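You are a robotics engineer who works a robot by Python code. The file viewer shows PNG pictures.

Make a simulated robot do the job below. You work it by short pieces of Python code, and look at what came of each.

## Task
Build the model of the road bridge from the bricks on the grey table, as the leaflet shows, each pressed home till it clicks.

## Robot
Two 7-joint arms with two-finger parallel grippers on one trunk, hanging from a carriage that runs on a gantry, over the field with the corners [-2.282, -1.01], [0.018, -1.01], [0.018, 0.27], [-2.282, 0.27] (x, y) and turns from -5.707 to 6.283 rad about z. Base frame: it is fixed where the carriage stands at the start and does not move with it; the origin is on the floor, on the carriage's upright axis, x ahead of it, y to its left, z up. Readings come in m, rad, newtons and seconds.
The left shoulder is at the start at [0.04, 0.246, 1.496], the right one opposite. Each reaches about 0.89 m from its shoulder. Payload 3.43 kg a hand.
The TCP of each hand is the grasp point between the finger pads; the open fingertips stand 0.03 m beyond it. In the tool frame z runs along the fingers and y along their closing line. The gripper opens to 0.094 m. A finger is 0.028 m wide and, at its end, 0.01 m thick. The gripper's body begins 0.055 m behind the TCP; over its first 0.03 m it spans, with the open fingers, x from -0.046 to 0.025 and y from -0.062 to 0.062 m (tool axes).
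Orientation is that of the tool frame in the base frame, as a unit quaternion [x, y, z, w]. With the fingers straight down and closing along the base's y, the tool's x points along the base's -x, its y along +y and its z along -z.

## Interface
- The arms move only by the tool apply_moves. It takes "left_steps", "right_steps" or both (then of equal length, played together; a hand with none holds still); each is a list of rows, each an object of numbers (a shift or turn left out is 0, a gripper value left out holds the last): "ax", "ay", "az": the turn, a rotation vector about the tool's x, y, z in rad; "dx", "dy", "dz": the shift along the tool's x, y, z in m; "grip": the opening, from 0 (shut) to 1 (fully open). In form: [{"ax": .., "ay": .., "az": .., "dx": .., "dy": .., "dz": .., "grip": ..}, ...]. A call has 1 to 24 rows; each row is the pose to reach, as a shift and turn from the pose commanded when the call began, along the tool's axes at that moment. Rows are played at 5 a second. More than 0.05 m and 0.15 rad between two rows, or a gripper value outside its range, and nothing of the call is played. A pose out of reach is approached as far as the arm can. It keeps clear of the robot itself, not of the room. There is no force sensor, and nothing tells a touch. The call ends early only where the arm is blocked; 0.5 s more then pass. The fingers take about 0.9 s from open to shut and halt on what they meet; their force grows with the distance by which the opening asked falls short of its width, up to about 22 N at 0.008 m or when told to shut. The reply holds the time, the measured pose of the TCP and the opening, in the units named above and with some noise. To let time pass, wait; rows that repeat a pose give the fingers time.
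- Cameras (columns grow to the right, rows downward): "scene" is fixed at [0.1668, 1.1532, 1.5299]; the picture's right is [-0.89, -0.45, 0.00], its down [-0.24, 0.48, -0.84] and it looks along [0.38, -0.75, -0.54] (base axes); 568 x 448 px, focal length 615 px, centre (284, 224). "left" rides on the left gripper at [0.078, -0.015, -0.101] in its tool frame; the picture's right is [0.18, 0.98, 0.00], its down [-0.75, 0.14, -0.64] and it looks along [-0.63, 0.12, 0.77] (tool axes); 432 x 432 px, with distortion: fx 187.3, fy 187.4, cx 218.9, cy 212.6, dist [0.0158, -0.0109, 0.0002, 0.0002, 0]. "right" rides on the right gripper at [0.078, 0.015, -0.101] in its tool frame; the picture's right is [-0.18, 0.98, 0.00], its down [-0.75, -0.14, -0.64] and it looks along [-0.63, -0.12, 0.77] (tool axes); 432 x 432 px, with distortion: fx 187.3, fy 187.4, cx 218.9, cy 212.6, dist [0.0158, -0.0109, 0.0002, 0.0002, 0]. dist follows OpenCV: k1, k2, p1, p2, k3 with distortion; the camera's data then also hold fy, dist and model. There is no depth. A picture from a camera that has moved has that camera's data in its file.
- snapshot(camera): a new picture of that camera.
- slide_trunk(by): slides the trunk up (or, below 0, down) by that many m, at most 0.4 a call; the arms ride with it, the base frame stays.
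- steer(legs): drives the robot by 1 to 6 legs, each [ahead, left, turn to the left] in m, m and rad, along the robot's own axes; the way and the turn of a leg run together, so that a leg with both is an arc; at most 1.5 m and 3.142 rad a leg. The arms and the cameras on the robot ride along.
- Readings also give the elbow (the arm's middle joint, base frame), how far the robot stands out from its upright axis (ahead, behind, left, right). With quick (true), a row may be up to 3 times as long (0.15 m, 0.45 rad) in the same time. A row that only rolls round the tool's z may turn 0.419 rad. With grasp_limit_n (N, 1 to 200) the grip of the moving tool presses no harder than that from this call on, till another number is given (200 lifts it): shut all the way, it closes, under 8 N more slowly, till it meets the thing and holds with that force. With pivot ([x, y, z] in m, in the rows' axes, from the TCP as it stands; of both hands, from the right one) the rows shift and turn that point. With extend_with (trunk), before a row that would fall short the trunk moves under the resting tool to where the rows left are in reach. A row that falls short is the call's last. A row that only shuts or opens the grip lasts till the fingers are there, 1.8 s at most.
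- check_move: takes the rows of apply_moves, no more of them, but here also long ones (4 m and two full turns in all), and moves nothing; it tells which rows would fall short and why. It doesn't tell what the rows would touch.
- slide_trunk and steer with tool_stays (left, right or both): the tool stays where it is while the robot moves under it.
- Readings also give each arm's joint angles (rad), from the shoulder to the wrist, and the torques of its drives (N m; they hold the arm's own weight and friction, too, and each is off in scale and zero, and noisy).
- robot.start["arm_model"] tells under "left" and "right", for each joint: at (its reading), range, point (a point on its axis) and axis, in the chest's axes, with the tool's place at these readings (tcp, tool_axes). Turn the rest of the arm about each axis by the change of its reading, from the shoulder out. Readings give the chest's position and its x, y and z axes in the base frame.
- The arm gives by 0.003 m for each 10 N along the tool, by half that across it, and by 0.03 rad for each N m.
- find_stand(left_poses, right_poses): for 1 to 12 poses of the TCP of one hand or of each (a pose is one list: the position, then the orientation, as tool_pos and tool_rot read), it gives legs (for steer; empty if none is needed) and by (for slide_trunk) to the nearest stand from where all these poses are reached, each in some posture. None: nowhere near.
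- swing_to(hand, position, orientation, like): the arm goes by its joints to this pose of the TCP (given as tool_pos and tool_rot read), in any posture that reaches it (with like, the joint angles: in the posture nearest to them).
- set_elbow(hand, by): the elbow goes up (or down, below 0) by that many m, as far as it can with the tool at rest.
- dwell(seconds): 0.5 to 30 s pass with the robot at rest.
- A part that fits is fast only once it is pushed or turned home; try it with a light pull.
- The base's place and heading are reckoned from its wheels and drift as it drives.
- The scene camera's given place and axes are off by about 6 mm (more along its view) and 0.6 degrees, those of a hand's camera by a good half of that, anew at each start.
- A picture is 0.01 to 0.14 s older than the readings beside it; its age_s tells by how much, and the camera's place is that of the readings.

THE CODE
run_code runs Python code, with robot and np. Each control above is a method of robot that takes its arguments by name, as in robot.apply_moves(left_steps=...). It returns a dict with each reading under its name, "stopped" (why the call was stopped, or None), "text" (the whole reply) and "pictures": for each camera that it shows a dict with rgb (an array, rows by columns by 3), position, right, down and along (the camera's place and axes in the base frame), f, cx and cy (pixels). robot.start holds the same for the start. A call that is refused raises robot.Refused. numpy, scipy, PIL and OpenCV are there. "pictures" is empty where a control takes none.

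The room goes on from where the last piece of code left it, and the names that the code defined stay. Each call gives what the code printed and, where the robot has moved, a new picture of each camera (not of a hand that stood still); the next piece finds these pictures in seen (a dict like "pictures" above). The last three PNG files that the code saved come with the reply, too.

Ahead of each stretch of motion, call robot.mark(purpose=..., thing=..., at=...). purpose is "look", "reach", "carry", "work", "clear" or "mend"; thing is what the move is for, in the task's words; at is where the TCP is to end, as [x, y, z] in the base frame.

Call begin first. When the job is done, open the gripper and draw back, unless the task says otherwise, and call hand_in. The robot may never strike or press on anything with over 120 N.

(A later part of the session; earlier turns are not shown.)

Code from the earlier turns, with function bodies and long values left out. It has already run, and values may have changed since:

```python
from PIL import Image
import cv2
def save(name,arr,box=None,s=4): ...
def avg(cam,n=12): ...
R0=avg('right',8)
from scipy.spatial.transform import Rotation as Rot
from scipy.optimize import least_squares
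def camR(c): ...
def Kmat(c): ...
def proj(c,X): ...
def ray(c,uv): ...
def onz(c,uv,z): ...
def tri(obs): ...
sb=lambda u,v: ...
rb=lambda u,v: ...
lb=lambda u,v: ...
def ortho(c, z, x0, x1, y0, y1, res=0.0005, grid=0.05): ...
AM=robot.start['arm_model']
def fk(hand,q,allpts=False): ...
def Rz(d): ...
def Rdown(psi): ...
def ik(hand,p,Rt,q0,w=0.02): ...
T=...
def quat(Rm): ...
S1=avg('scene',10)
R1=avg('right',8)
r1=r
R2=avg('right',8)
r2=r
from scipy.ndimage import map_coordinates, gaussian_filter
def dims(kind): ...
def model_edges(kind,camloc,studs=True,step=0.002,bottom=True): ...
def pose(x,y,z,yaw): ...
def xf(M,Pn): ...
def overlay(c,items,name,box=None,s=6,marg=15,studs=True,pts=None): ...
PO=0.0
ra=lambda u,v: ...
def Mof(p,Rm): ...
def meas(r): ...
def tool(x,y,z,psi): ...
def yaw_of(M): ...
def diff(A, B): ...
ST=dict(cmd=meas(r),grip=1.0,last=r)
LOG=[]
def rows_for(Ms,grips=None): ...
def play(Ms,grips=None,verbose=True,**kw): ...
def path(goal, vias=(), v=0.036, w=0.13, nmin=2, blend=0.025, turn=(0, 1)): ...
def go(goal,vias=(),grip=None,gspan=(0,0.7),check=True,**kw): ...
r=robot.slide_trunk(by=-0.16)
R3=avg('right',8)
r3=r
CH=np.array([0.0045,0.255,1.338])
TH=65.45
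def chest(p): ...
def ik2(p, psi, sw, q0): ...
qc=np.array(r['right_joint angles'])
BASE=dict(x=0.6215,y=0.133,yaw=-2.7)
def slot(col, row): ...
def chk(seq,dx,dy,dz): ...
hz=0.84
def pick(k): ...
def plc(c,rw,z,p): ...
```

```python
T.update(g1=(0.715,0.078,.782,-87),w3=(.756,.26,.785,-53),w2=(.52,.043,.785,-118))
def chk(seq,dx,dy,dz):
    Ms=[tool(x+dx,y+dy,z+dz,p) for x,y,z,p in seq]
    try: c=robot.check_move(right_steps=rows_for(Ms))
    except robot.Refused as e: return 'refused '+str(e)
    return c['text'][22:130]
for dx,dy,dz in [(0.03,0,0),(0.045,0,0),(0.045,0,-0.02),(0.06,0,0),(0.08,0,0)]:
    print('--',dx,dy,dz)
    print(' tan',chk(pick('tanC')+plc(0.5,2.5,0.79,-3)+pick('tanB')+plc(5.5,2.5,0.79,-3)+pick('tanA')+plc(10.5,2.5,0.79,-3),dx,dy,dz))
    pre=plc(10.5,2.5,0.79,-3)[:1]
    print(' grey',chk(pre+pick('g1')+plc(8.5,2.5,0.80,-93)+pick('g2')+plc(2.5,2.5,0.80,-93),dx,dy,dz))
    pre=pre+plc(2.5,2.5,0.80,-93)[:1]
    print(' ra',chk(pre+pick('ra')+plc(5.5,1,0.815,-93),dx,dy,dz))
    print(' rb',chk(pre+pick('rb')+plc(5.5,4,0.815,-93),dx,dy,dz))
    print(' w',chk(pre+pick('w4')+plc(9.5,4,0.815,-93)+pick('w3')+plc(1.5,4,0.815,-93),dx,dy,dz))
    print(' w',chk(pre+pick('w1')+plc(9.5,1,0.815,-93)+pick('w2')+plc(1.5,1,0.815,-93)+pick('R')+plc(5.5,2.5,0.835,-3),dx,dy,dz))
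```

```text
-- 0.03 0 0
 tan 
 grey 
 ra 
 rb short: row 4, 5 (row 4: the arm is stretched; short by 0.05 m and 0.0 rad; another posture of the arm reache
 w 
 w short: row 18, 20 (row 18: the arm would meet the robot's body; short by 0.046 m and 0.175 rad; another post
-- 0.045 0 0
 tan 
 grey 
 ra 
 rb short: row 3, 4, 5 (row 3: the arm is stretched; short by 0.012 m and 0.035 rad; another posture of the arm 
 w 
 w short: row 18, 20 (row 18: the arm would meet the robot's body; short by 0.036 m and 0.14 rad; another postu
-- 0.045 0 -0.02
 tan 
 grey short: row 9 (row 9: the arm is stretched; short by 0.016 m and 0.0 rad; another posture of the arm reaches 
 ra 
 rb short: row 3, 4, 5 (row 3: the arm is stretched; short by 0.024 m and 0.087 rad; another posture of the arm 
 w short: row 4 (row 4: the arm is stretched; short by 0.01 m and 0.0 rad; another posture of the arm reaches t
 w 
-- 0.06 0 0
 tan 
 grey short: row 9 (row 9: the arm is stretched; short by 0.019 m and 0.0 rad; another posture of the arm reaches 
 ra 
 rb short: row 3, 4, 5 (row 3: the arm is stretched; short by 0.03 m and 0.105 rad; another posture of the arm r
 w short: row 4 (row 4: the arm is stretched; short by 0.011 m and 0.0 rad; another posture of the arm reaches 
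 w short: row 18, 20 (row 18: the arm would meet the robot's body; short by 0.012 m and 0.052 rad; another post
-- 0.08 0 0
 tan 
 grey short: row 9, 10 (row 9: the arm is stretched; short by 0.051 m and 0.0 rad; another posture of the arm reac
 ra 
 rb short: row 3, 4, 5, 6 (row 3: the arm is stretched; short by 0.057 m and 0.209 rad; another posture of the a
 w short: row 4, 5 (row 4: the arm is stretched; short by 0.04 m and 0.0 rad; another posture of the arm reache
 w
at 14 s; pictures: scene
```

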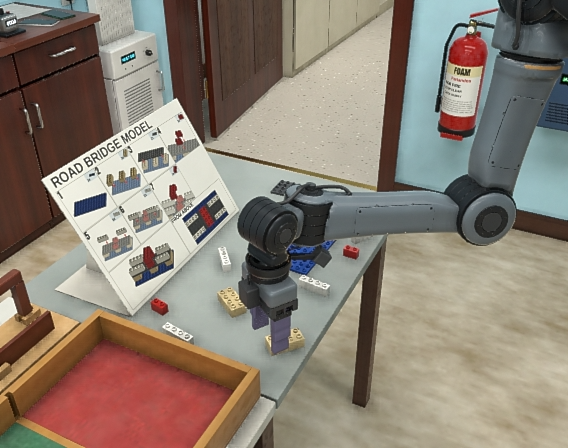

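```python
def feat(c,sig=0.6):
    if '_f' not in c:
        f=c['rgb'].astype(float); f=np.sqrt(f+8)*12
        c['_f']=np.stack([gaussian_filter(f[...,k],sig) for k in range(3)],-1)
    return c['_f']
def find_edges(c,M,kind,rng=2.0,studs=True,keep=None,bottom=True,mask=None):
    camloc=xf(np.linalg.inv(M),c['position'][None])[0]
    Pn,Tn,Ty=model_edges(kind,camloc,studs=studs,bottom=bottom)
    if keep is not None:
        k=keep(Pn,Ty); Pn,Tn,Ty=Pn[k],Tn[k],Ty[k]
    Xw=xf(M,Pn); U=proj(c,Xw); U2=proj(c,xf(M,Pn+Tn*1e-4)); t=U2-U; t/=np.linalg.norm(t,axis=1)[:,None]+1e-12
    N=np.c_[-t[:,1],t[:,0]]
    ok=(U[:,0]>3)&(U[:,1]>3)&(U[:,0]<c['rgb'].shape[1]-4)&(U[:,1]<c['rgb'].shape[0]-4)
    if mask is not None: ok&=mask(Xw,U,Ty)
    Pn,Ty,U,N=Pn[ok],Ty[ok],U[ok],N[ok]
    s=np.arange(-rng-0.5,rng+0.501,0.1); F=feat(c)
    Q=U[:,None,:]+s[None,:,None]*N[:,None,:]+PO
    V=np.stack([map_coordinates(F[...,k],[Q[...,1],Q[...,0]],order=3,mode='nearest') for k in range(3)],-1)
    g=np.linalg.norm(V[:,6:]-V[:,:-6],axis=2)/0.6; s2=s[3:-3]
    pk=np.zeros_like(g,bool); pk[:,1:-1]=(g[:,1:-1]>=g[:,:-2])&(g[:,1:-1]>g[:,2:])
    sc=np.where(pk,g*np.exp(-0.5*(s2/(rng*0.7))**2),0); i=sc.argmax(1); st=g[np.arange(len(i)),i]
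    ok=(sc.max(1)>0)&(st>6)
    return dict(P=Pn[ok],Ty=Ty[ok],E=(U+s2[i][:,None]*N)[ok],N=N[ok],w=np.clip(st[ok]/25,0.2,1))
def eres(c,M,e): return ((proj(c,xf(M,e['P']))-e['E'])*e['N']).sum(1)*e['w']
def fit(cs,kind,x0,free=(0,1,2,3),rngs=(3,2,1.5,1.2),verbose=True,**kw):
    x=np.array(x0,float); free=list(free); sc=np.array([1e-3,1e-3,1e-3,1.])
    for rg in rngs:
        es=[find_edges(c,pose(*x),kind,rg,**kw) for c in cs]
        def f(v):
            y=x.copy(); y[free]+=v*sc[free]; M=pose(*y); return np.concatenate([eres(c,M,e) for c,e in zip(cs,es)])
        s=least_squares(f,np.zeros(len(free)),loss='cauchy',f_scale=0.35,diff_step=None,x_scale=1.0)
        x[free]+=s.x*sc[free]
    if verbose: print(kind,np.round(x,4),'n',len(s.fun),'med %.2f'%np.median(np.abs(s.fun)))
    return x
for c in (R2,R3):
    X=fit([c],'tan',[0.528,0.429,0.745,49],free=(0,1,2,3),studs=False,bottom=False)
overlay(R3,[('tan',pose(*X))],'a.png')
XB=fit([R1],'base',[0.626,0.135,0.737,87.3],studs=False,bottom=False,rngs=(4,3,2,1.5))
overlay(R1,[('base',pose(*XB))],'b.png')
save('c.png',R3['rgb'],(0,40,200,200),6)
```

```text
tan [ 0.5301  0.4274  0.7384 48.7485] n 109 med 0.12
tan [ 0.5277  0.4284  0.7486 46.3477] n 76 med 0.19
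base [ 0.6232  0.1322  0.7402 87.4813] n 280 med 0.11
at 14 s; pictures: a.png, b.png, c.png
```

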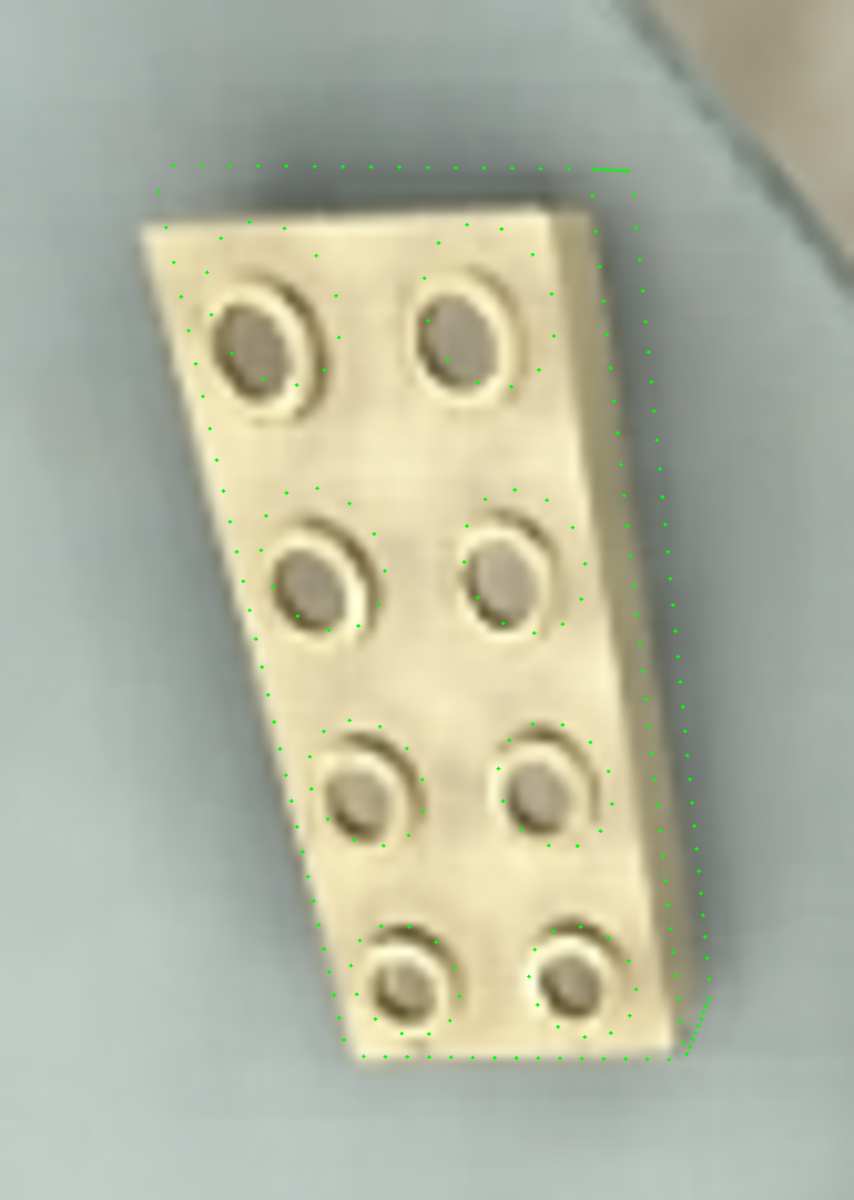

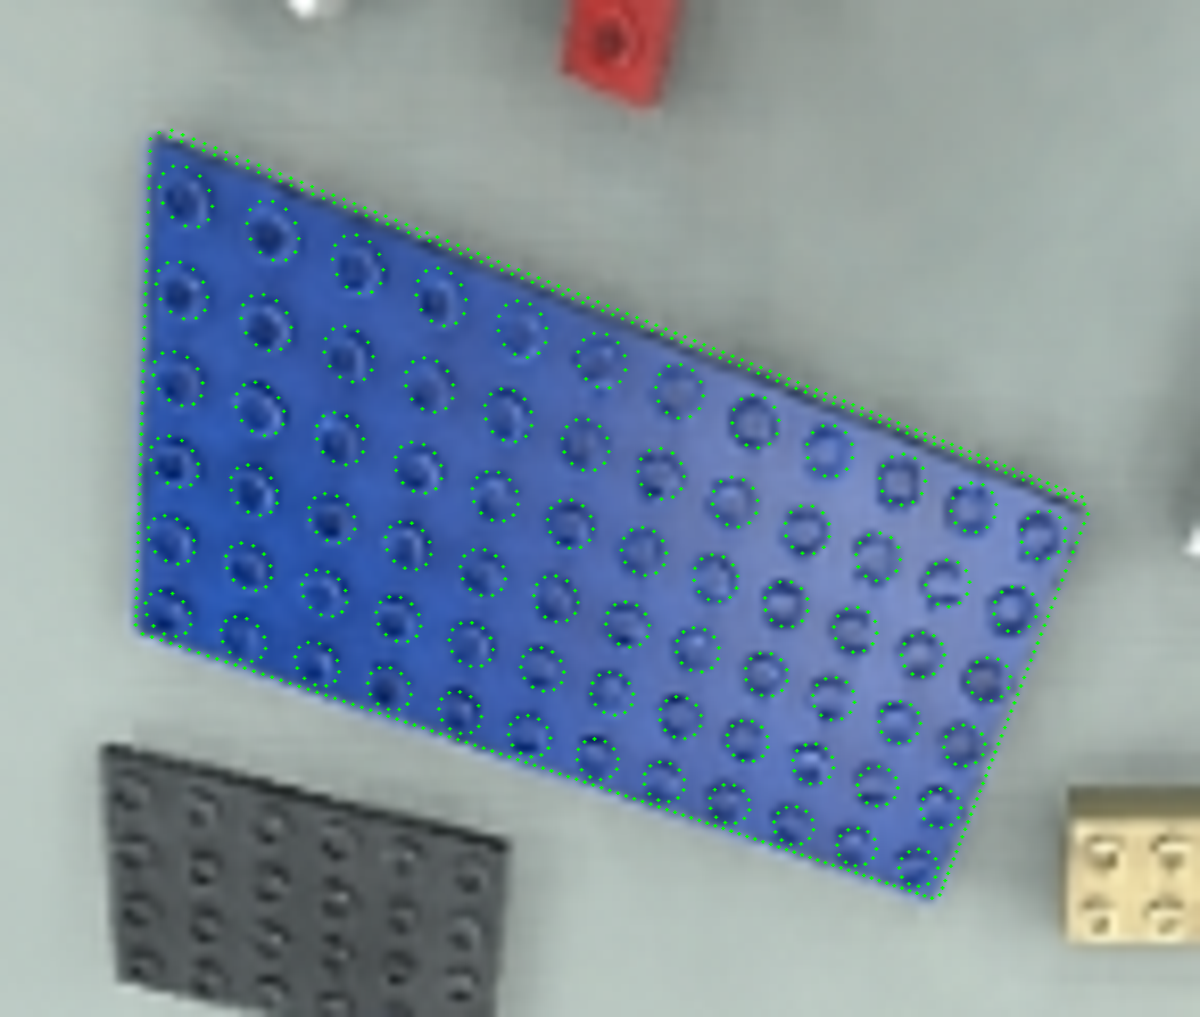

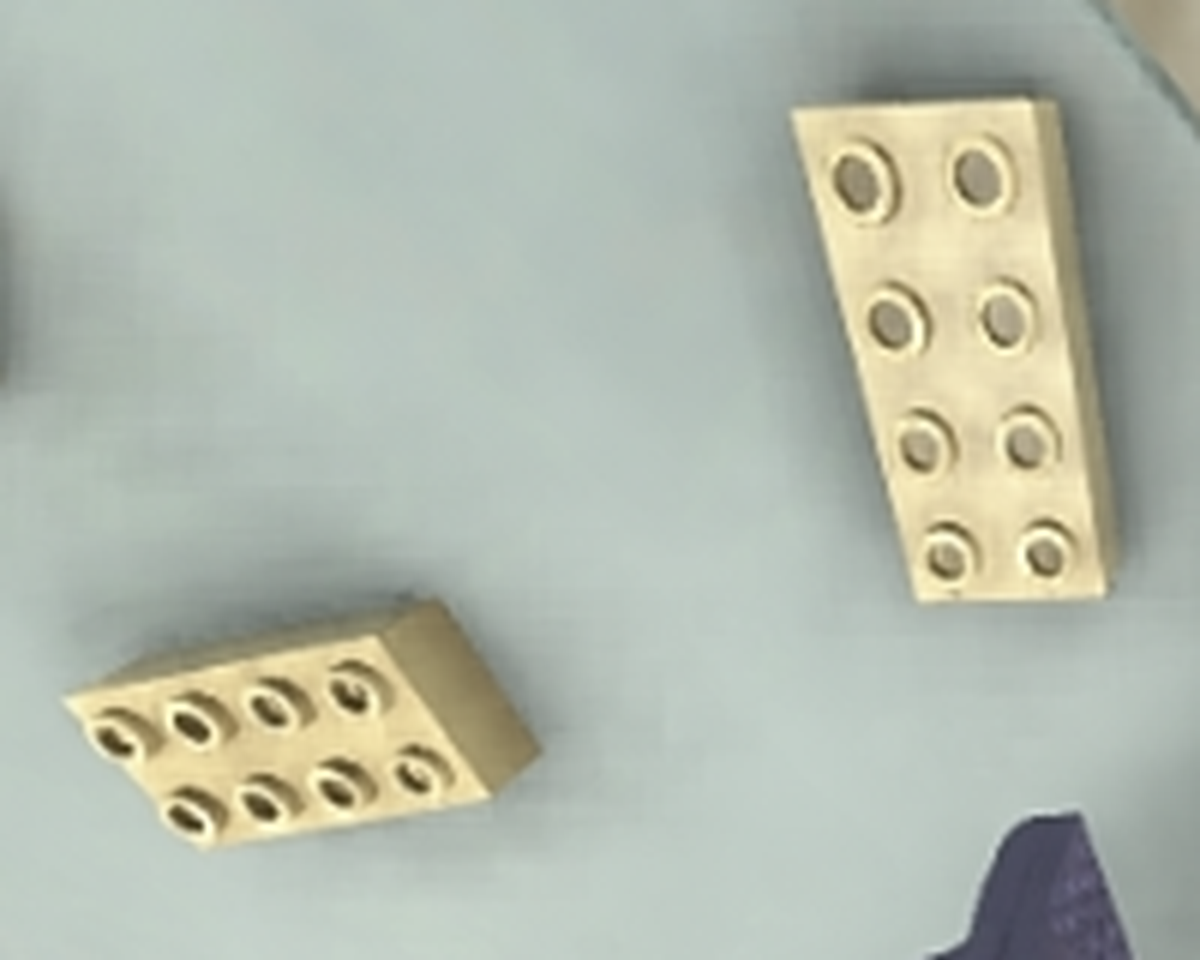

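```python
def gradmap(c,sig):
    key='_g%.1f'%sig
    if key not in c:
        F=feat(c); c[key]=(np.stack([gaussian_filter(F[...,k],sig,order=(0,1)) for k in range(3)],-1),np.stack([gaussian_filter(F[...,k],sig,order=(1,0)) for k in range(3)],-1))
    return c[key]
def coarse(c,kind,x0,span=0.008,st=0.001,dyaw=(-4,-2,0,2,4),dzs=(0,),sig=1.0,keep=None):
    gx,gy=gradmap(c,sig); best=(-1,None)
    for dz in dzs:
      for da in dyaw:
        M=pose(x0[0],x0[1],x0[2]+dz,x0[3]+da)
        Pn,Tn,Ty=model_edges(kind,xf(np.linalg.inv(M),c['position'][None])[0],studs=False,bottom=True)
        if keep is not None:
            k=keep(Pn,Ty); Pn,Tn,Ty=Pn[k],Tn[k],Ty[k]
        Xw=xf(M,Pn); t=proj(c,xf(M,Pn+Tn*1e-4))-proj(c,Xw); t/=np.linalg.norm(t,axis=1)[:,None]+1e-12; N=np.c_[-t[:,1],t[:,0]]
        for dx in np.arange(-span,span+1e-9,st):
            for dy in np.arange(-span,span+1e-9,st):
                U=np.rint(proj(c,Xw+[dx,dy,0])+PO).astype(int); U[:,0]=U[:,0].clip(0,c['rgb'].shape[1]-1); U[:,1]=U[:,1].clip(0,c['rgb'].shape[0]-1)
                g=np.linalg.norm(gx[U[:,1],U[:,0]]*N[:,:1]+gy[U[:,1],U[:,0]]*N[:,1:],axis=1)
                sc=np.mean(np.sqrt(g))
                if sc>best[0]: best=(sc,[x0[0]+dx,x0[1]+dy,x0[2]+dz,x0[3]+da])
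    return best[1]
for nm,x0 in (('C',[0.529,0.428,0.74,49]),('B',[0.672,0.378,0.74,-33])):
  for c in (R1,R2,R3):
    if nm=='B' and c is R1: continue
    x=coarse(c,'tan',x0)
    X=fit([c],'tan',x,free=(0,1,2,3),studs=False,rngs=(2,1.5,1.2))
  overlay(R3,[('tan',pose(*X))],'a.png' if nm=='C' else 'b.png')
```

```text
tan [ 0.5297  0.4308  0.7396 48.5148] n 165 med 0.10
tan [ 0.5301  0.4274  0.7383 48.8209] n 121 med 0.12
tan [ 0.5325  0.4278  0.7396 48.573 ] n 139 med 0.10
tan [  0.6723   0.376    0.7361 -32.8008] n 163 med 0.16
tan [  0.6747   0.3764   0.7379 -33.0576] n 151 med 0.10
at 14 s; pictures: a.png, b.png
```

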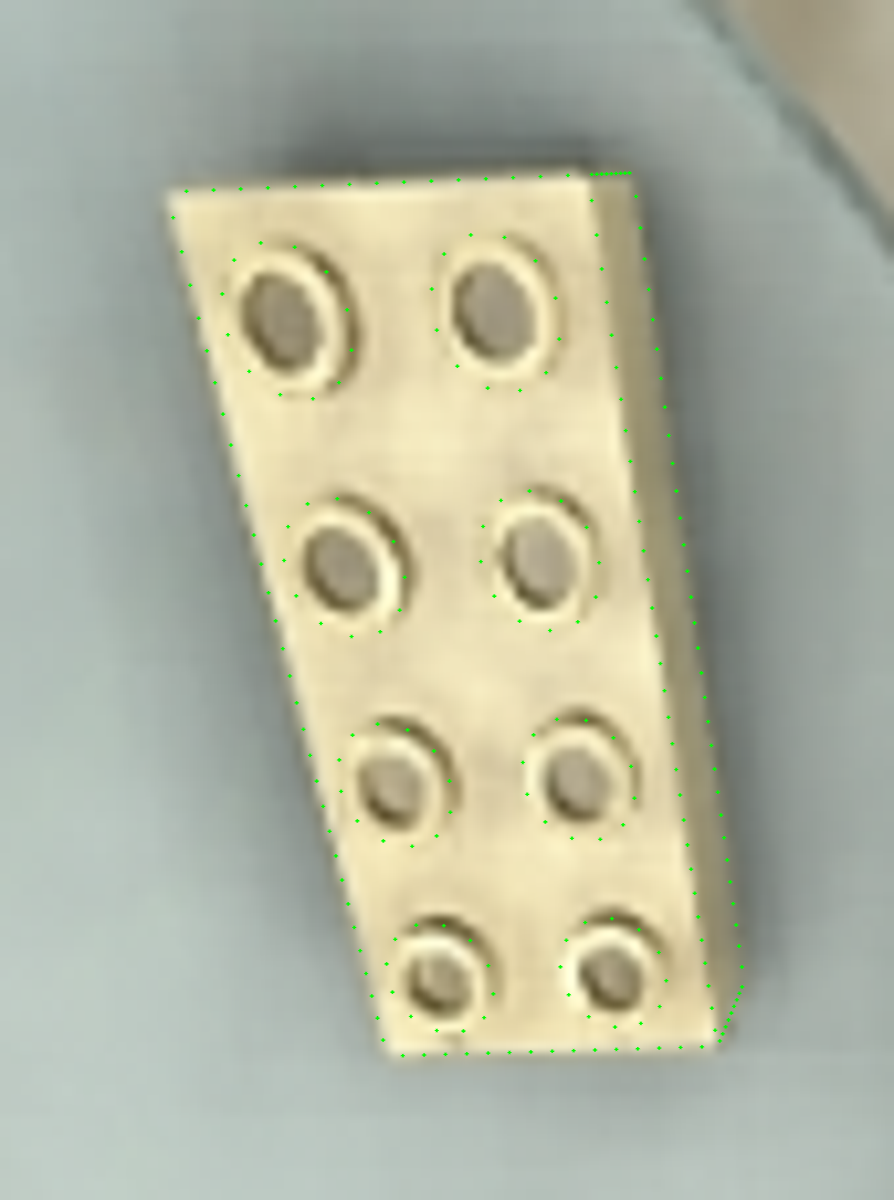

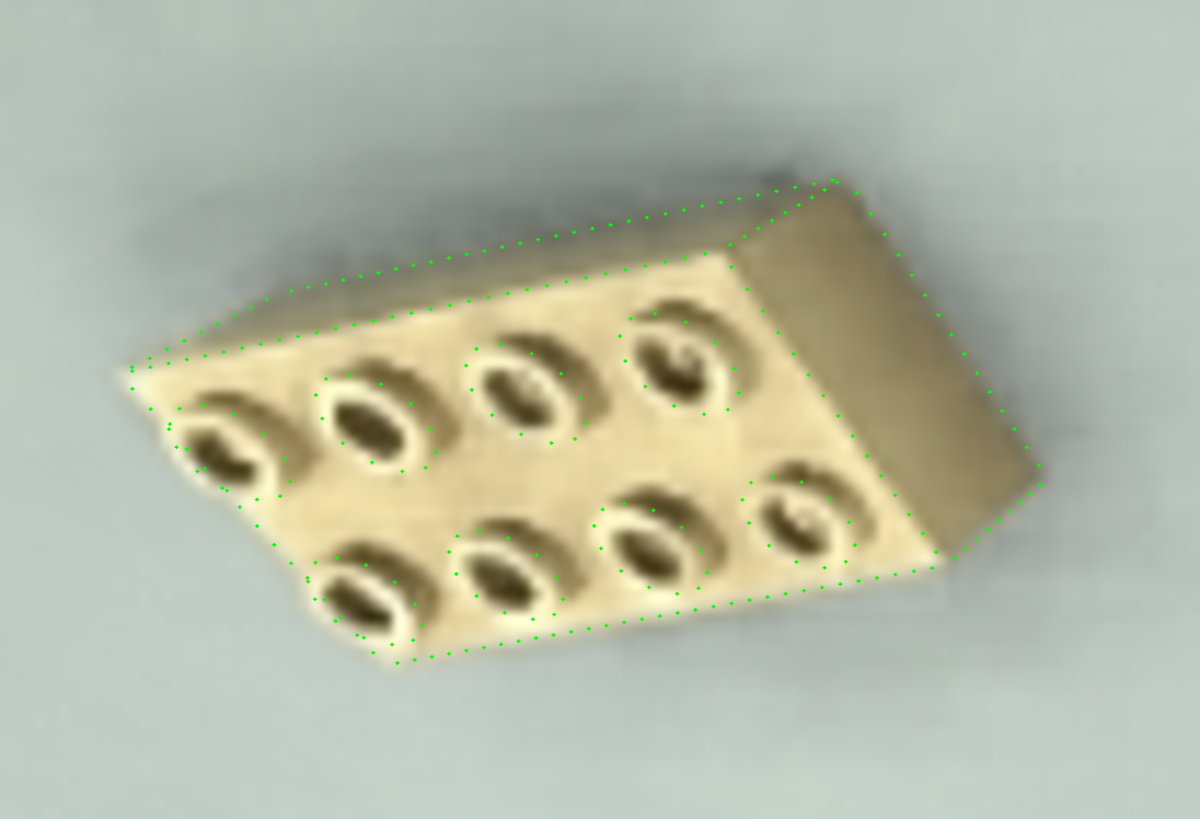

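```python
def cam_in_tool(c,r):
    Mc=Mof(c['position'],camR(c).T); return np.linalg.inv(meas(r))@Mc
for c,rr in ((R0,robot.start),(R1,r1),(R2,r2),(R3,r3)):
    print(cam_in_tool(c,rr)[:3].round(4).tolist())
def crop(c,box,s): return np.array(Image.fromarray(c['rgb']).crop(box).resize(((box[2]-box[0])*s,(box[3]-box[1])*s),Image.BICUBIC))
def toolcam(Mc,c=R3):
    d={k:c[k] for k in ('f','fy','cx','cy','dist')}; d.update(position=Mc[:3,3],right=Mc[:3,0],down=Mc[:3,1],along=Mc[:3,2]); return d
MC0=cam_in_tool(R3,r3); tc=toolcam(MC0)
ims=[]
for c,w in ((R2,0.0938),(R3,0.0542)):
    box=(110,140,330,270); s=6; im=crop(c,box,s)
    for sg in (-1,1):
        for Pt in [(0.014,sg*w/2,0.03),(-0.014,sg*w/2,0.03),(0.014,sg*(w/2+0.01),0.03),(0.014,sg*w/2,0.0),(-0.014,sg*w/2,0.0),(0,sg*w/2,0.03)]:
            u=proj(tc,np.array(Pt))[0]; cv2.circle(im,(int((u[0]-box[0]+.5)*s),int((u[1]-box[1]+.5)*s)),3,(0,255,0),-1)
    ims.append(im)
Image.fromarray(ims[0]).save('a.png');Image.fromarray(ims[1]).save('b.png')
save('c.png',S1['rgb'],(280,90,380,200),10)
```

```text
[[-0.1834, -0.7531, -0.6318, 0.0784], [0.983, -0.1407, -0.1177, 0.014], [-0.0003, -0.6427, 0.7662, -0.1027]]
[[-0.1831, -0.7527, -0.6324, 0.078], [0.9831, -0.1414, -0.1164, 0.0153], [-0.0018, -0.643, 0.7658, -0.0999]]
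[[-0.1814, -0.7538, -0.6316, 0.0784], [0.9834, -0.1396, -0.1159, 0.0145], [-0.0008, -0.6422, 0.7666, -0.1009]]
[[-0.185, -0.7522, -0.6325, 0.0769], [0.9827, -0.1421, -0.1184, 0.0146], [-0.0009, -0.6435, 0.7655, -0.1014]]
at 14 s; pictures: a.png, b.png, c.png
```

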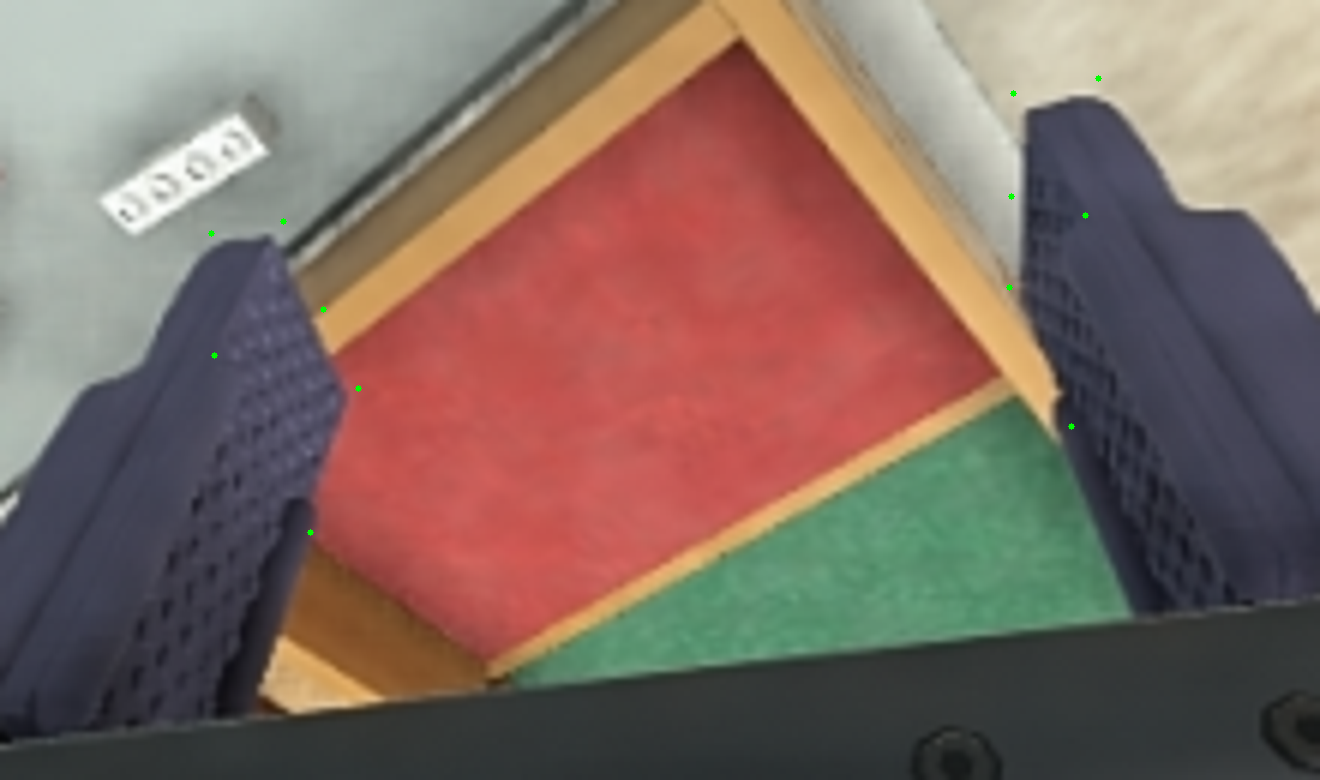

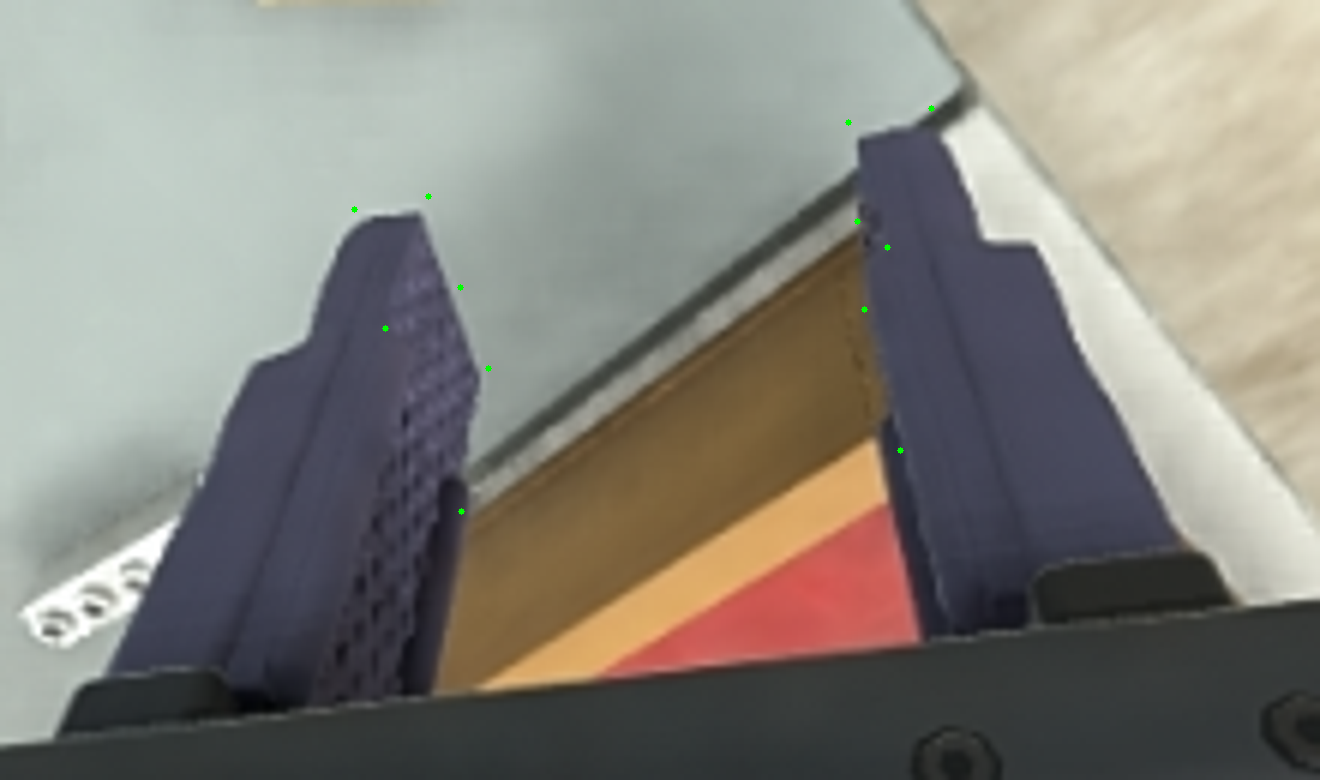

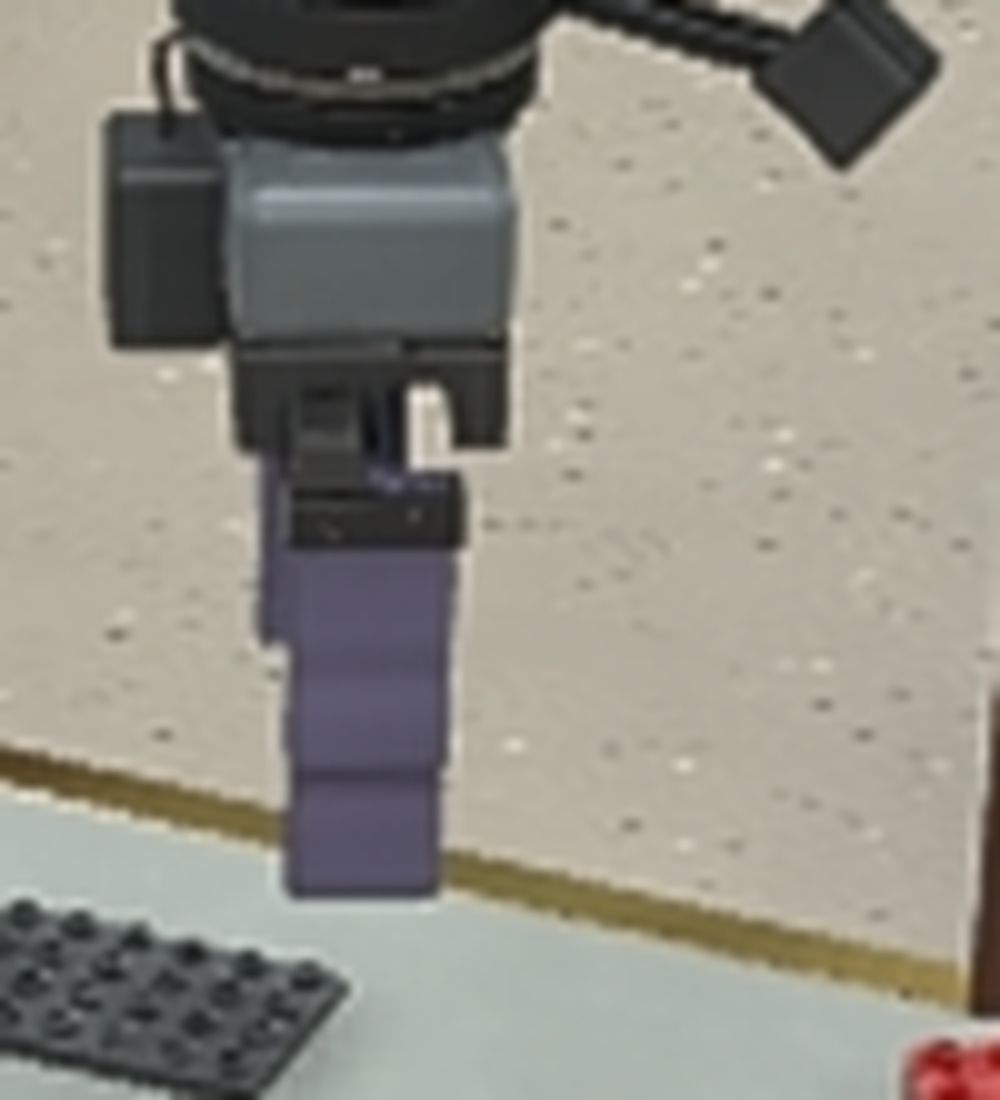

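```python
Ms=[cam_in_tool(c,rr) for c,rr in ((R0,robot.start),(R1,r1),(R2,r2),(R3,r3))]
MC0=Mof([0.078,0.015,-0.101],Rot.from_matrix([m[:3,:3] for m in Ms]).mean().as_matrix()); tc=toolcam(MC0)
fb=lambda u,v:np.array([110+u/6-.5,140+v/6-.5])
obs=[(-1,0.0938,0,fb(272,237)),(-1,0.0938,1,fb(346,400)),(1,0.0938,0,fb(1027,111)),(1,0.0938,1,fb(1022,300)),(-1,0.0542,0,fb(419,212)),(-1,0.0542,1,fb(481,380)),(1,0.0542,0,fb(858,141))]
def f(v):
    xf_,xb,z,yc,e=v
    return np.concatenate([proj(tc,np.array([xb if b else xf_,yc+sg*(w/2+e),z]))[0]-uv for sg,w,b,uv in obs])
s=least_squares(f,[0.014,-0.014,0.03,0,0],x_scale=1e-3); print(s.x.round(4),s.fun.round(2))
s=least_squares(lambda v:f([*v,0]),[0.014,-0.014,0.03,0],x_scale=1e-3); print(s.x.round(4),s.fun.round(2))
```

```text
[ 0.0152 -0.0115  0.0257  0.0006  0.0003] [-0.06  0.36  0.11  0.19 -0.05 -0.26 -0.09 -0.3   0.22  0.31 -0.11  0.13
 -0.02 -0.38]
[ 0.0157 -0.0108  0.0247  0.0007] [-0.13  0.37  0.04  0.2   0.   -0.27 -0.04 -0.3   0.34  0.29  0.    0.12
 -0.19 -0.35]
at 14 s; pictures: none, as the robot has not moved
```

```python
CAL=dict(dt=np.array([-0.002,-0.0006,0.0043]),dr=np.zeros(3))
def fixcam(c):
    raw=c.get('raw')
    if raw is None: raw=Mof(c['position'],camR(c).T)
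    q=dict(c); q['raw']=raw; Mt=raw@np.linalg.inv(MC0); q['tool']=Mt
    Mc=MC0.copy(); Mc[:3,3]+=CAL['dt']; Mc[:3,:3]=Rot.from_rotvec(CAL['dr']).as_matrix()@Mc[:3,:3]
    W=Mt@Mc; q.update(position=W[:3,3],right=W[:3,0],down=W[:3,1],along=W[:3,2]); return q
VIEWS={}
def snap(name,n=5):
    c=fixcam(avg('right',n)); c['cmd']=ST['cmd'].copy(); c['w']=ST['last']['right_width']; VIEWS[name]=c
    print(name,'tool',c['tool'][:3,3].round(4),'yaw %.2f'%yaw_of(c['tool']),'tool-cmd',*diff(c['tool'],ST['cmd']))
    return c
def go(goal,vias=(),grip=None,gspan=(0,0.7),tail=(),**kw):
    pk={k:kw.pop(k) for k in ('v','w','nmin','blend','turn') if k in kw}
    Ms=path(goal,vias,**pk); n=len(Ms)
    grips=[None]*n
    if grip is not None:
        g0=ST['grip']; grips=[g0+(grip-g0)*np.clip(((i+1)/n-gspan[0])/(gspan[1]-gspan[0]),0,1) for i in range(n)]
    for M,g in tail: Ms.append(M if M is not None else Ms[-1]); grips.append(g)
    assert len(Ms)<=24,len(Ms)
    c=robot.check_move(right_steps=rows_for(Ms,grips))
    if 'every row is in reach' not in c['text']: raise RuntimeError(c['text'])
    return play(Ms,grips,**kw)
ST['grip']=0.55
robot.mark(purpose='reach',thing='tan brick',at=[0.49,0.496,0.85])
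r=robot.steer(legs=[[-0.01454,0.03184,0]]); print(r['text']); ST['last']=r
c=snap('s4'); ST['cmd']=c['tool'].copy()
ZT=0.7353
x=coarse(c,'tan',[0.533,0.429,ZT,48.6]); XC=fit([c],'tan',x,studs=False,rngs=(2,1.5,1.2))
overlay(c,[('tan',pose(*XC))],'a.png')
```

```text
time_s: 15.0
left_tool_pos: [-0.2051, 0.8183, 0.8351]
left_tool_rot: [-0.541, 0.841, 0.0, 0.0]
left_width: 0.0942
left_joint angles: [0.131, -0.012, 0.499, 1.6, -0.478, -1.728, -0.021]
left_joint torques: [12.01, 2.49, -0.58, 10.38, 0.04, 0.02, 0.14]
left_elbow: [-0.2132, 0.4617, 1.0026]
right_tool_pos: [0.4923, 0.4977, 0.851]
right_tool_rot: [-0.481, 0.877, -0.001, 0.0]
right_width: 0.0542
right_joint angles: [0.131, -0.061, 0.508, 1.663, -0.581, -1.78, 0.211]
right_joint torques: [12.35, 2.27, -0.85, 9.33, -0.05, -0.14, -0.16]
right_elbow: [0.2351, 0.2589, 1.007]
trunk travel left (down, up): [-0.491, 0.29]
robot x, y, heading: [-0.0303, 0.2558, 1.143]
stands out: [0.485, 0.094, 0.456, 0.426]
chest position: [-0.0294, 0.2559, 1.338]
chest axes: [[0.4157, 0.9095, 0.0001], [-0.9095, 0.4157, -0.0004], [-0.0004, 0.0, 1.0]]
s4 tool [0.4915 0.4972 0.8505] yaw 57.39 tool-cmd [-33.82   1.12   0.55] [-0.    0.05 -0.1 ]
tan [ 0.5336  0.4298  0.734  48.8974] n 162 med 0.10
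at 15 s; pictures: scene, right, left, a.png
```

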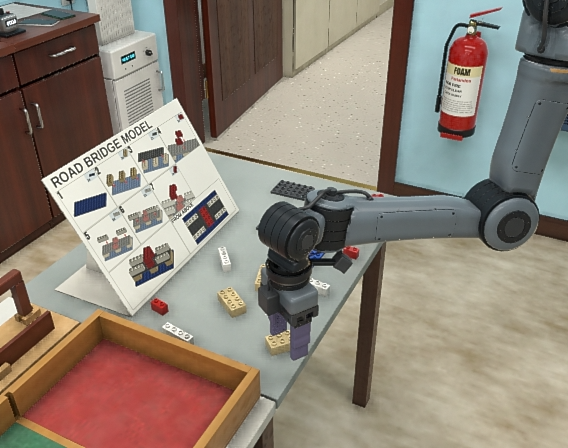

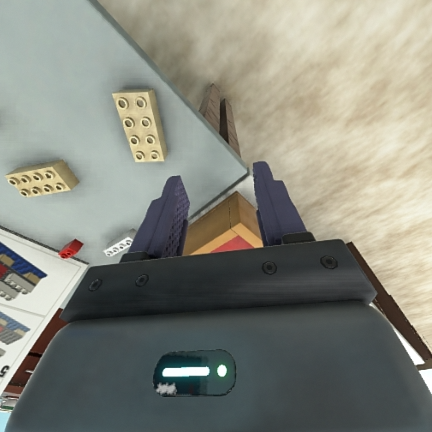

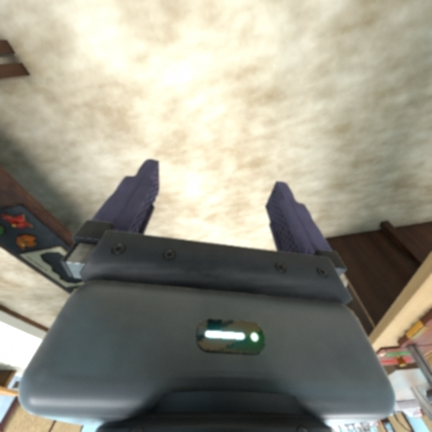

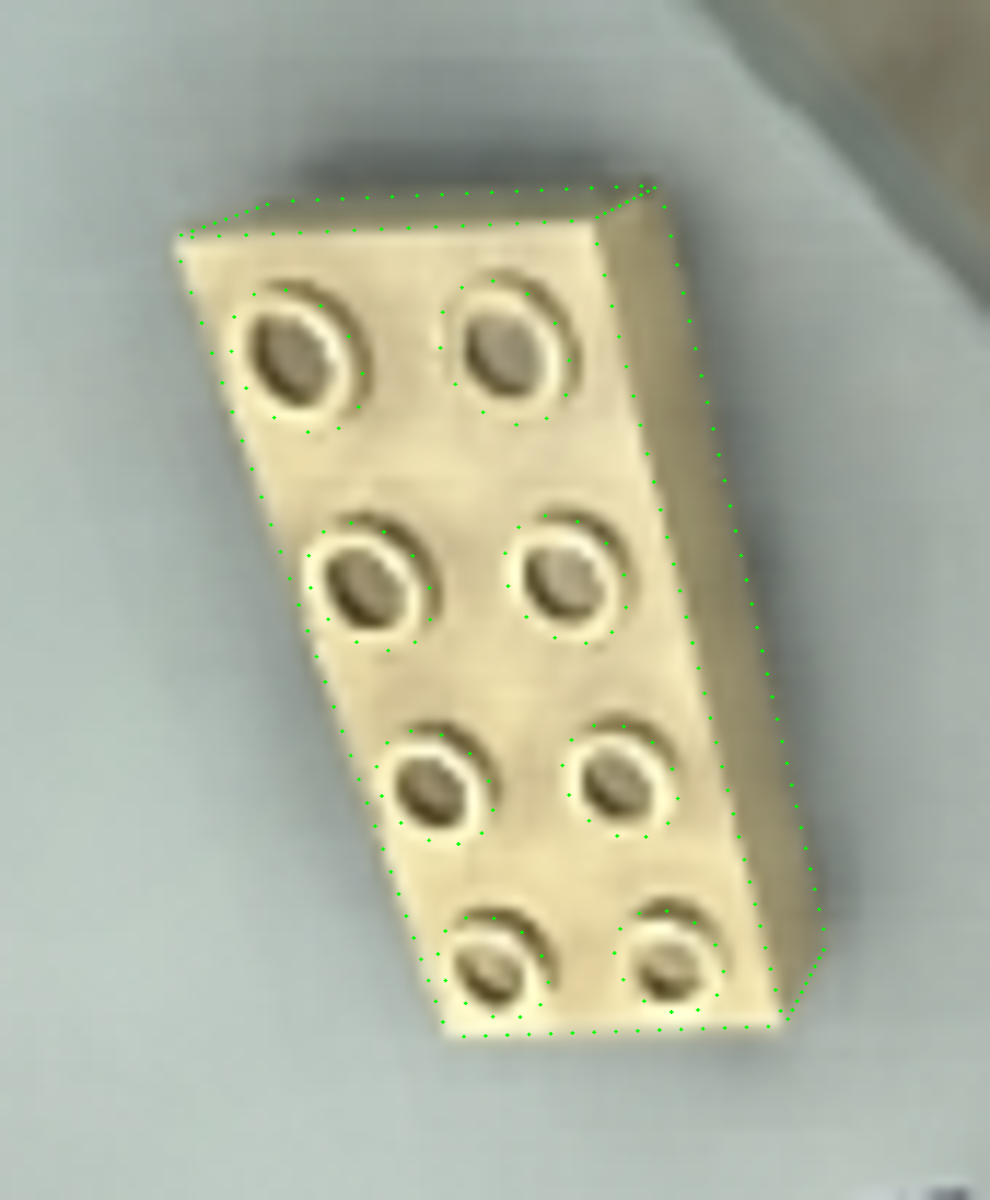

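```python
g=tool(0.5333,0.4295,0.774,48.8)
robot.mark(purpose='reach',thing='tan brick',at=g[:3,3].tolist())
r=go(g,vias=[(0.5333,0.4295,0.825)],turn=(0,0.6),v=0.028)
c=snap('tC_pre')
def fingermask(c,w=None,pad=1.5):
    # pixels covered by the fingers and the gripper's body
    w=c['w'] if w is None else w
    m=np.zeros(c['rgb'].shape[:2],np.uint8); Mt=c['tool']
    for sg in (-1,1):
        for z0,z1,th in ((0.03,0.006,0.0105),(0.008,-0.06,0.019)):
            Pn=np.array([[x,sg*(w/2+t),z] for x in(-0.014,0.014) for t in (0,th) for z in (z0,z1)])
            cv2.fillConvexPoly(m,cv2.convexHull(np.rint(proj(c,xf(Mt,Pn))*16).astype(np.int32)),1,shift=4)
    cv2.fillConvexPoly(m,np.array([[0,272],[431,230],[431,431],[0,431]]),1)
    return m
x=coarse(c,'tan',XC,span=0.004,dyaw=(0,)); X=fit([c],'tan',x,studs=False,rngs=(2,1.5,1.2))
overlay(c,[('tan',pose(*X))],'a.png',marg=40)
```

```text
t 16.4 stopped None {"right joints allow a turn about the tool's z of": [5.76, -4.712]} pos [0.5363, 0.43, 0.788] yaw 48.67 w 0.0535 meas-cmd [ 3.   0.5 14. ] [-0.66 -1.05 -0.13]
   q [0.04, 0.04, 0.578, 1.536, -0.515, -1.587, 0.229] tau [1.3, 0.46, 0.71, -1.71, 0.19, 1.8, -0.3] chest z 1.3387
tC_pre tool [0.5356 0.4304 0.7882] yaw 48.62 tool-cmd [ 2.29  0.85 14.2 ] [-0.94 -1.06 -0.18]
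tan [ 0.54    0.4252  0.7314 48.9549] n 34 med 0.14
at 16 s; pictures: scene, right, a.png
```

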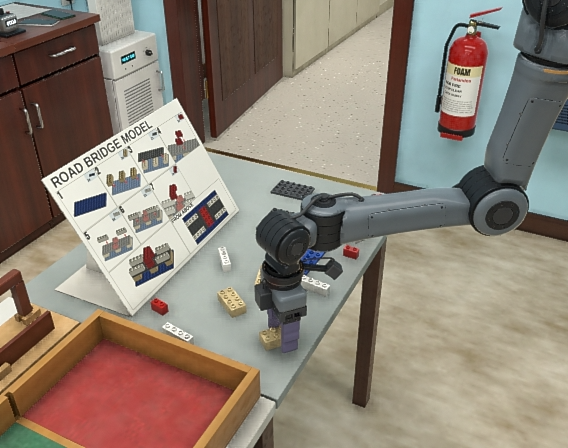

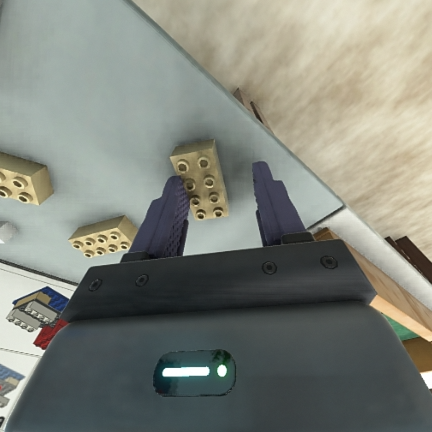

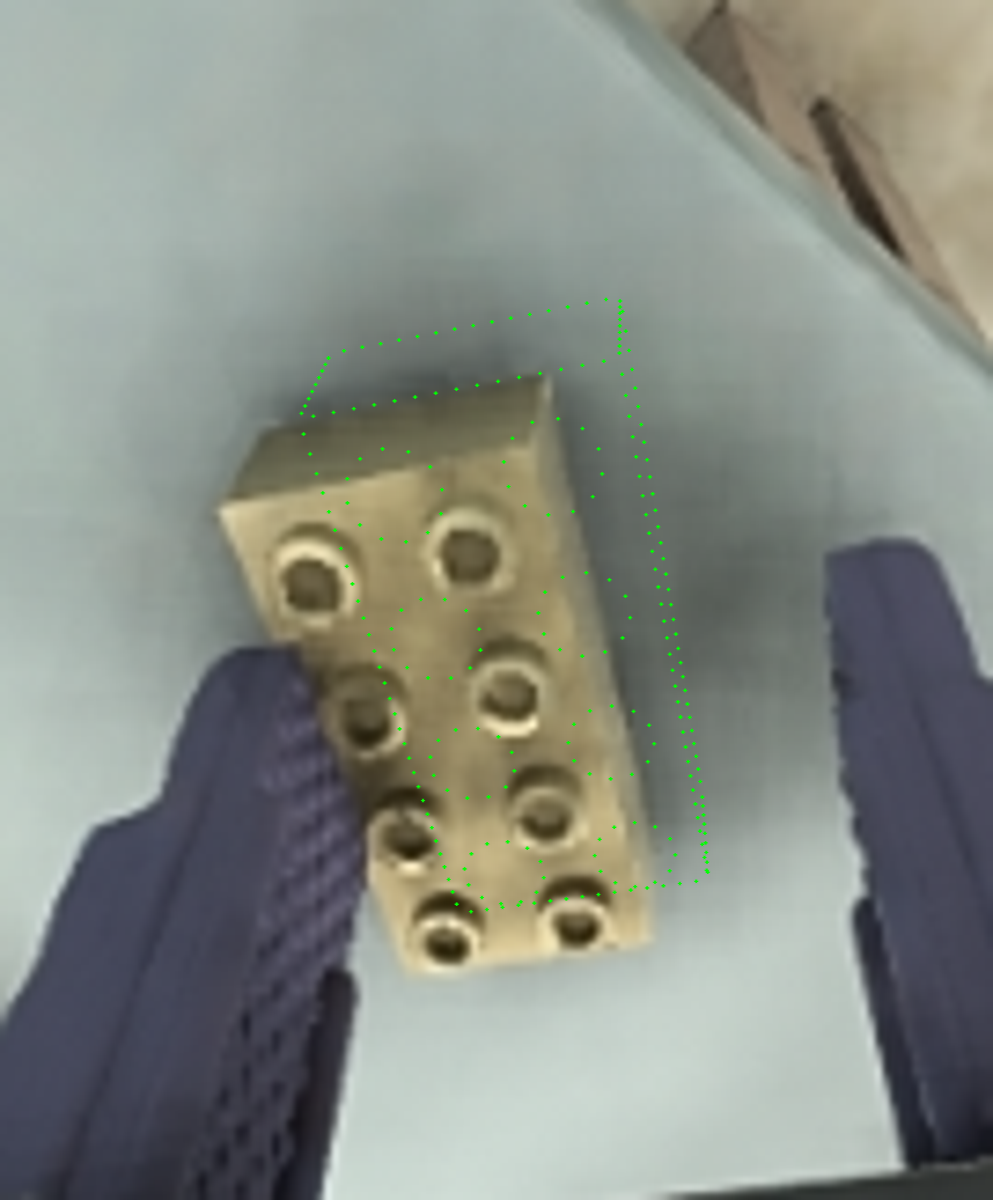

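```python
def mk(c,dil=1):
    m=cv2.dilate(fingermask(c),np.ones((2*dil+1,2*dil+1),np.uint8))
    return lambda Xw,U,Ty: m[np.rint(U[:,1]).astype(int).clip(0,431),np.rint(U[:,0]).astype(int).clip(0,431)]==0
x=coarse(c,'tan',[0.545,0.425,ZT,48.8],span=0.012,dyaw=(-2,0,2)); X=fit([c],'tan',x,studs=False,rngs=(2,1.5,1.2),mask=mk(c))
overlay(c,[('tan',pose(*X))],'a.png',marg=40)
B=np.linalg.inv(pose(*X))@c['tool']
for Pt in [(0.014,-0.0267,0.03),(-0.014,-0.0267,0.03),(0.014,-0.0367,0.03)]: print(xf(B,np.array([Pt])).round(4))
```

```text
tan [ 0.5495  0.4235  0.7363 50.3164] n 127 med 0.11
[[-0.0184 -0.0119  0.0225]]
[[ 0.0096 -0.0127  0.0225]]
[[-0.0187 -0.0219  0.0228]]
at 16 s; pictures: a.png
```

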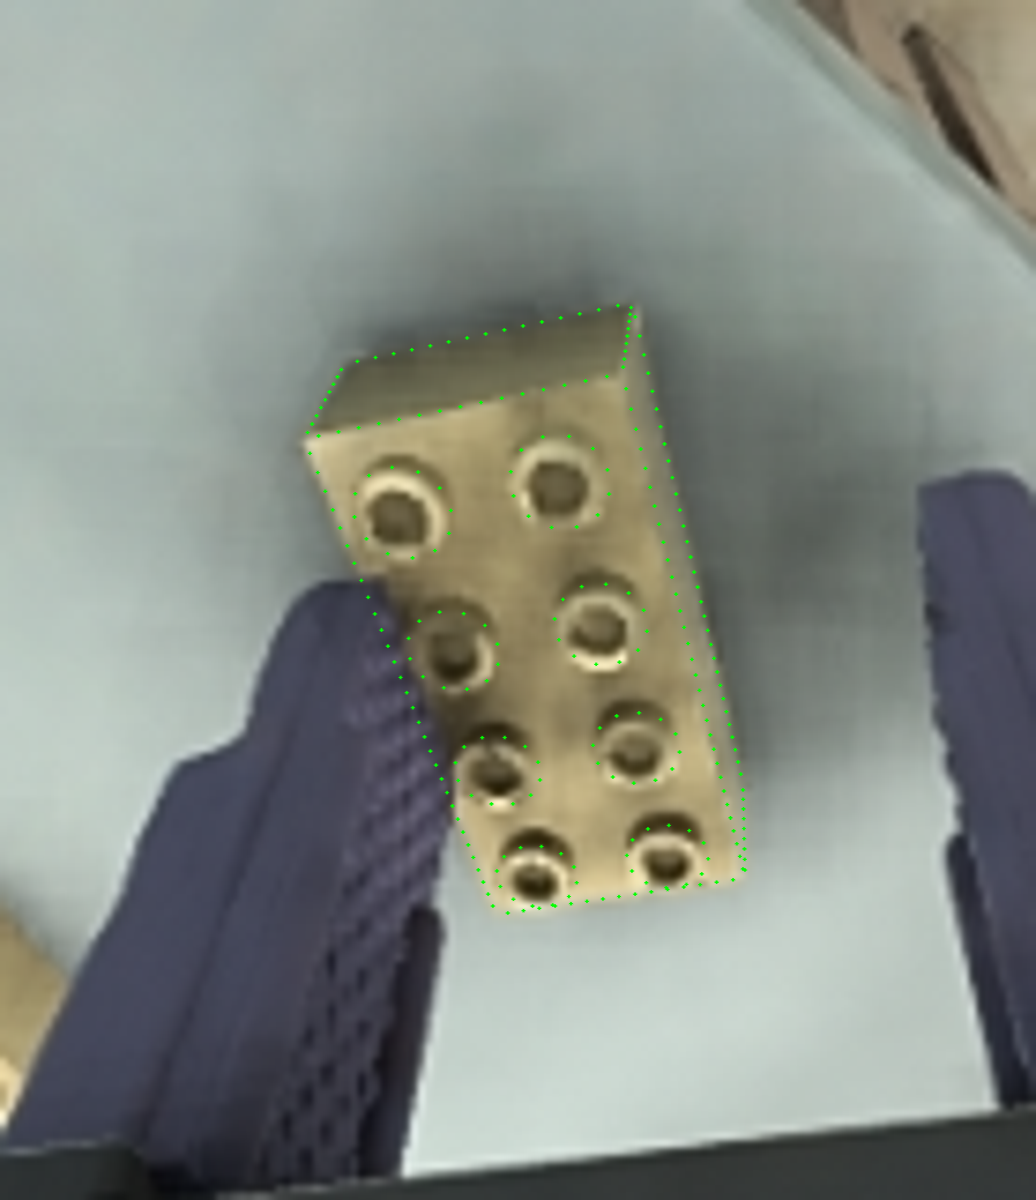

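```python
for cc in (VIEWS['s4'],c):
    x=coarse(cc,'tan',[0.676,0.378,ZT,-33],span=0.016,dyaw=(-2,0,2)); Xb=fit([cc],'tan',x,studs=False,rngs=(2,1.5,1.2),mask=mk(cc))
overlay(c,[('tan',pose(*Xb))],'a.png',marg=30)
S2=avg('scene',5)
Image.fromarray(np.hstack([crop(S1,(240,300,330,370),7),crop(S2,(240,300,330,370),7)])).save('b.png')
```

```text
tan [  0.6751   0.3786   0.7332 -33.0101] n 160 med 0.08
tan [  0.6762   0.3789   0.7344 -33.3594] n 124 med 0.09
at 16 s; pictures: a.png, b.png
```

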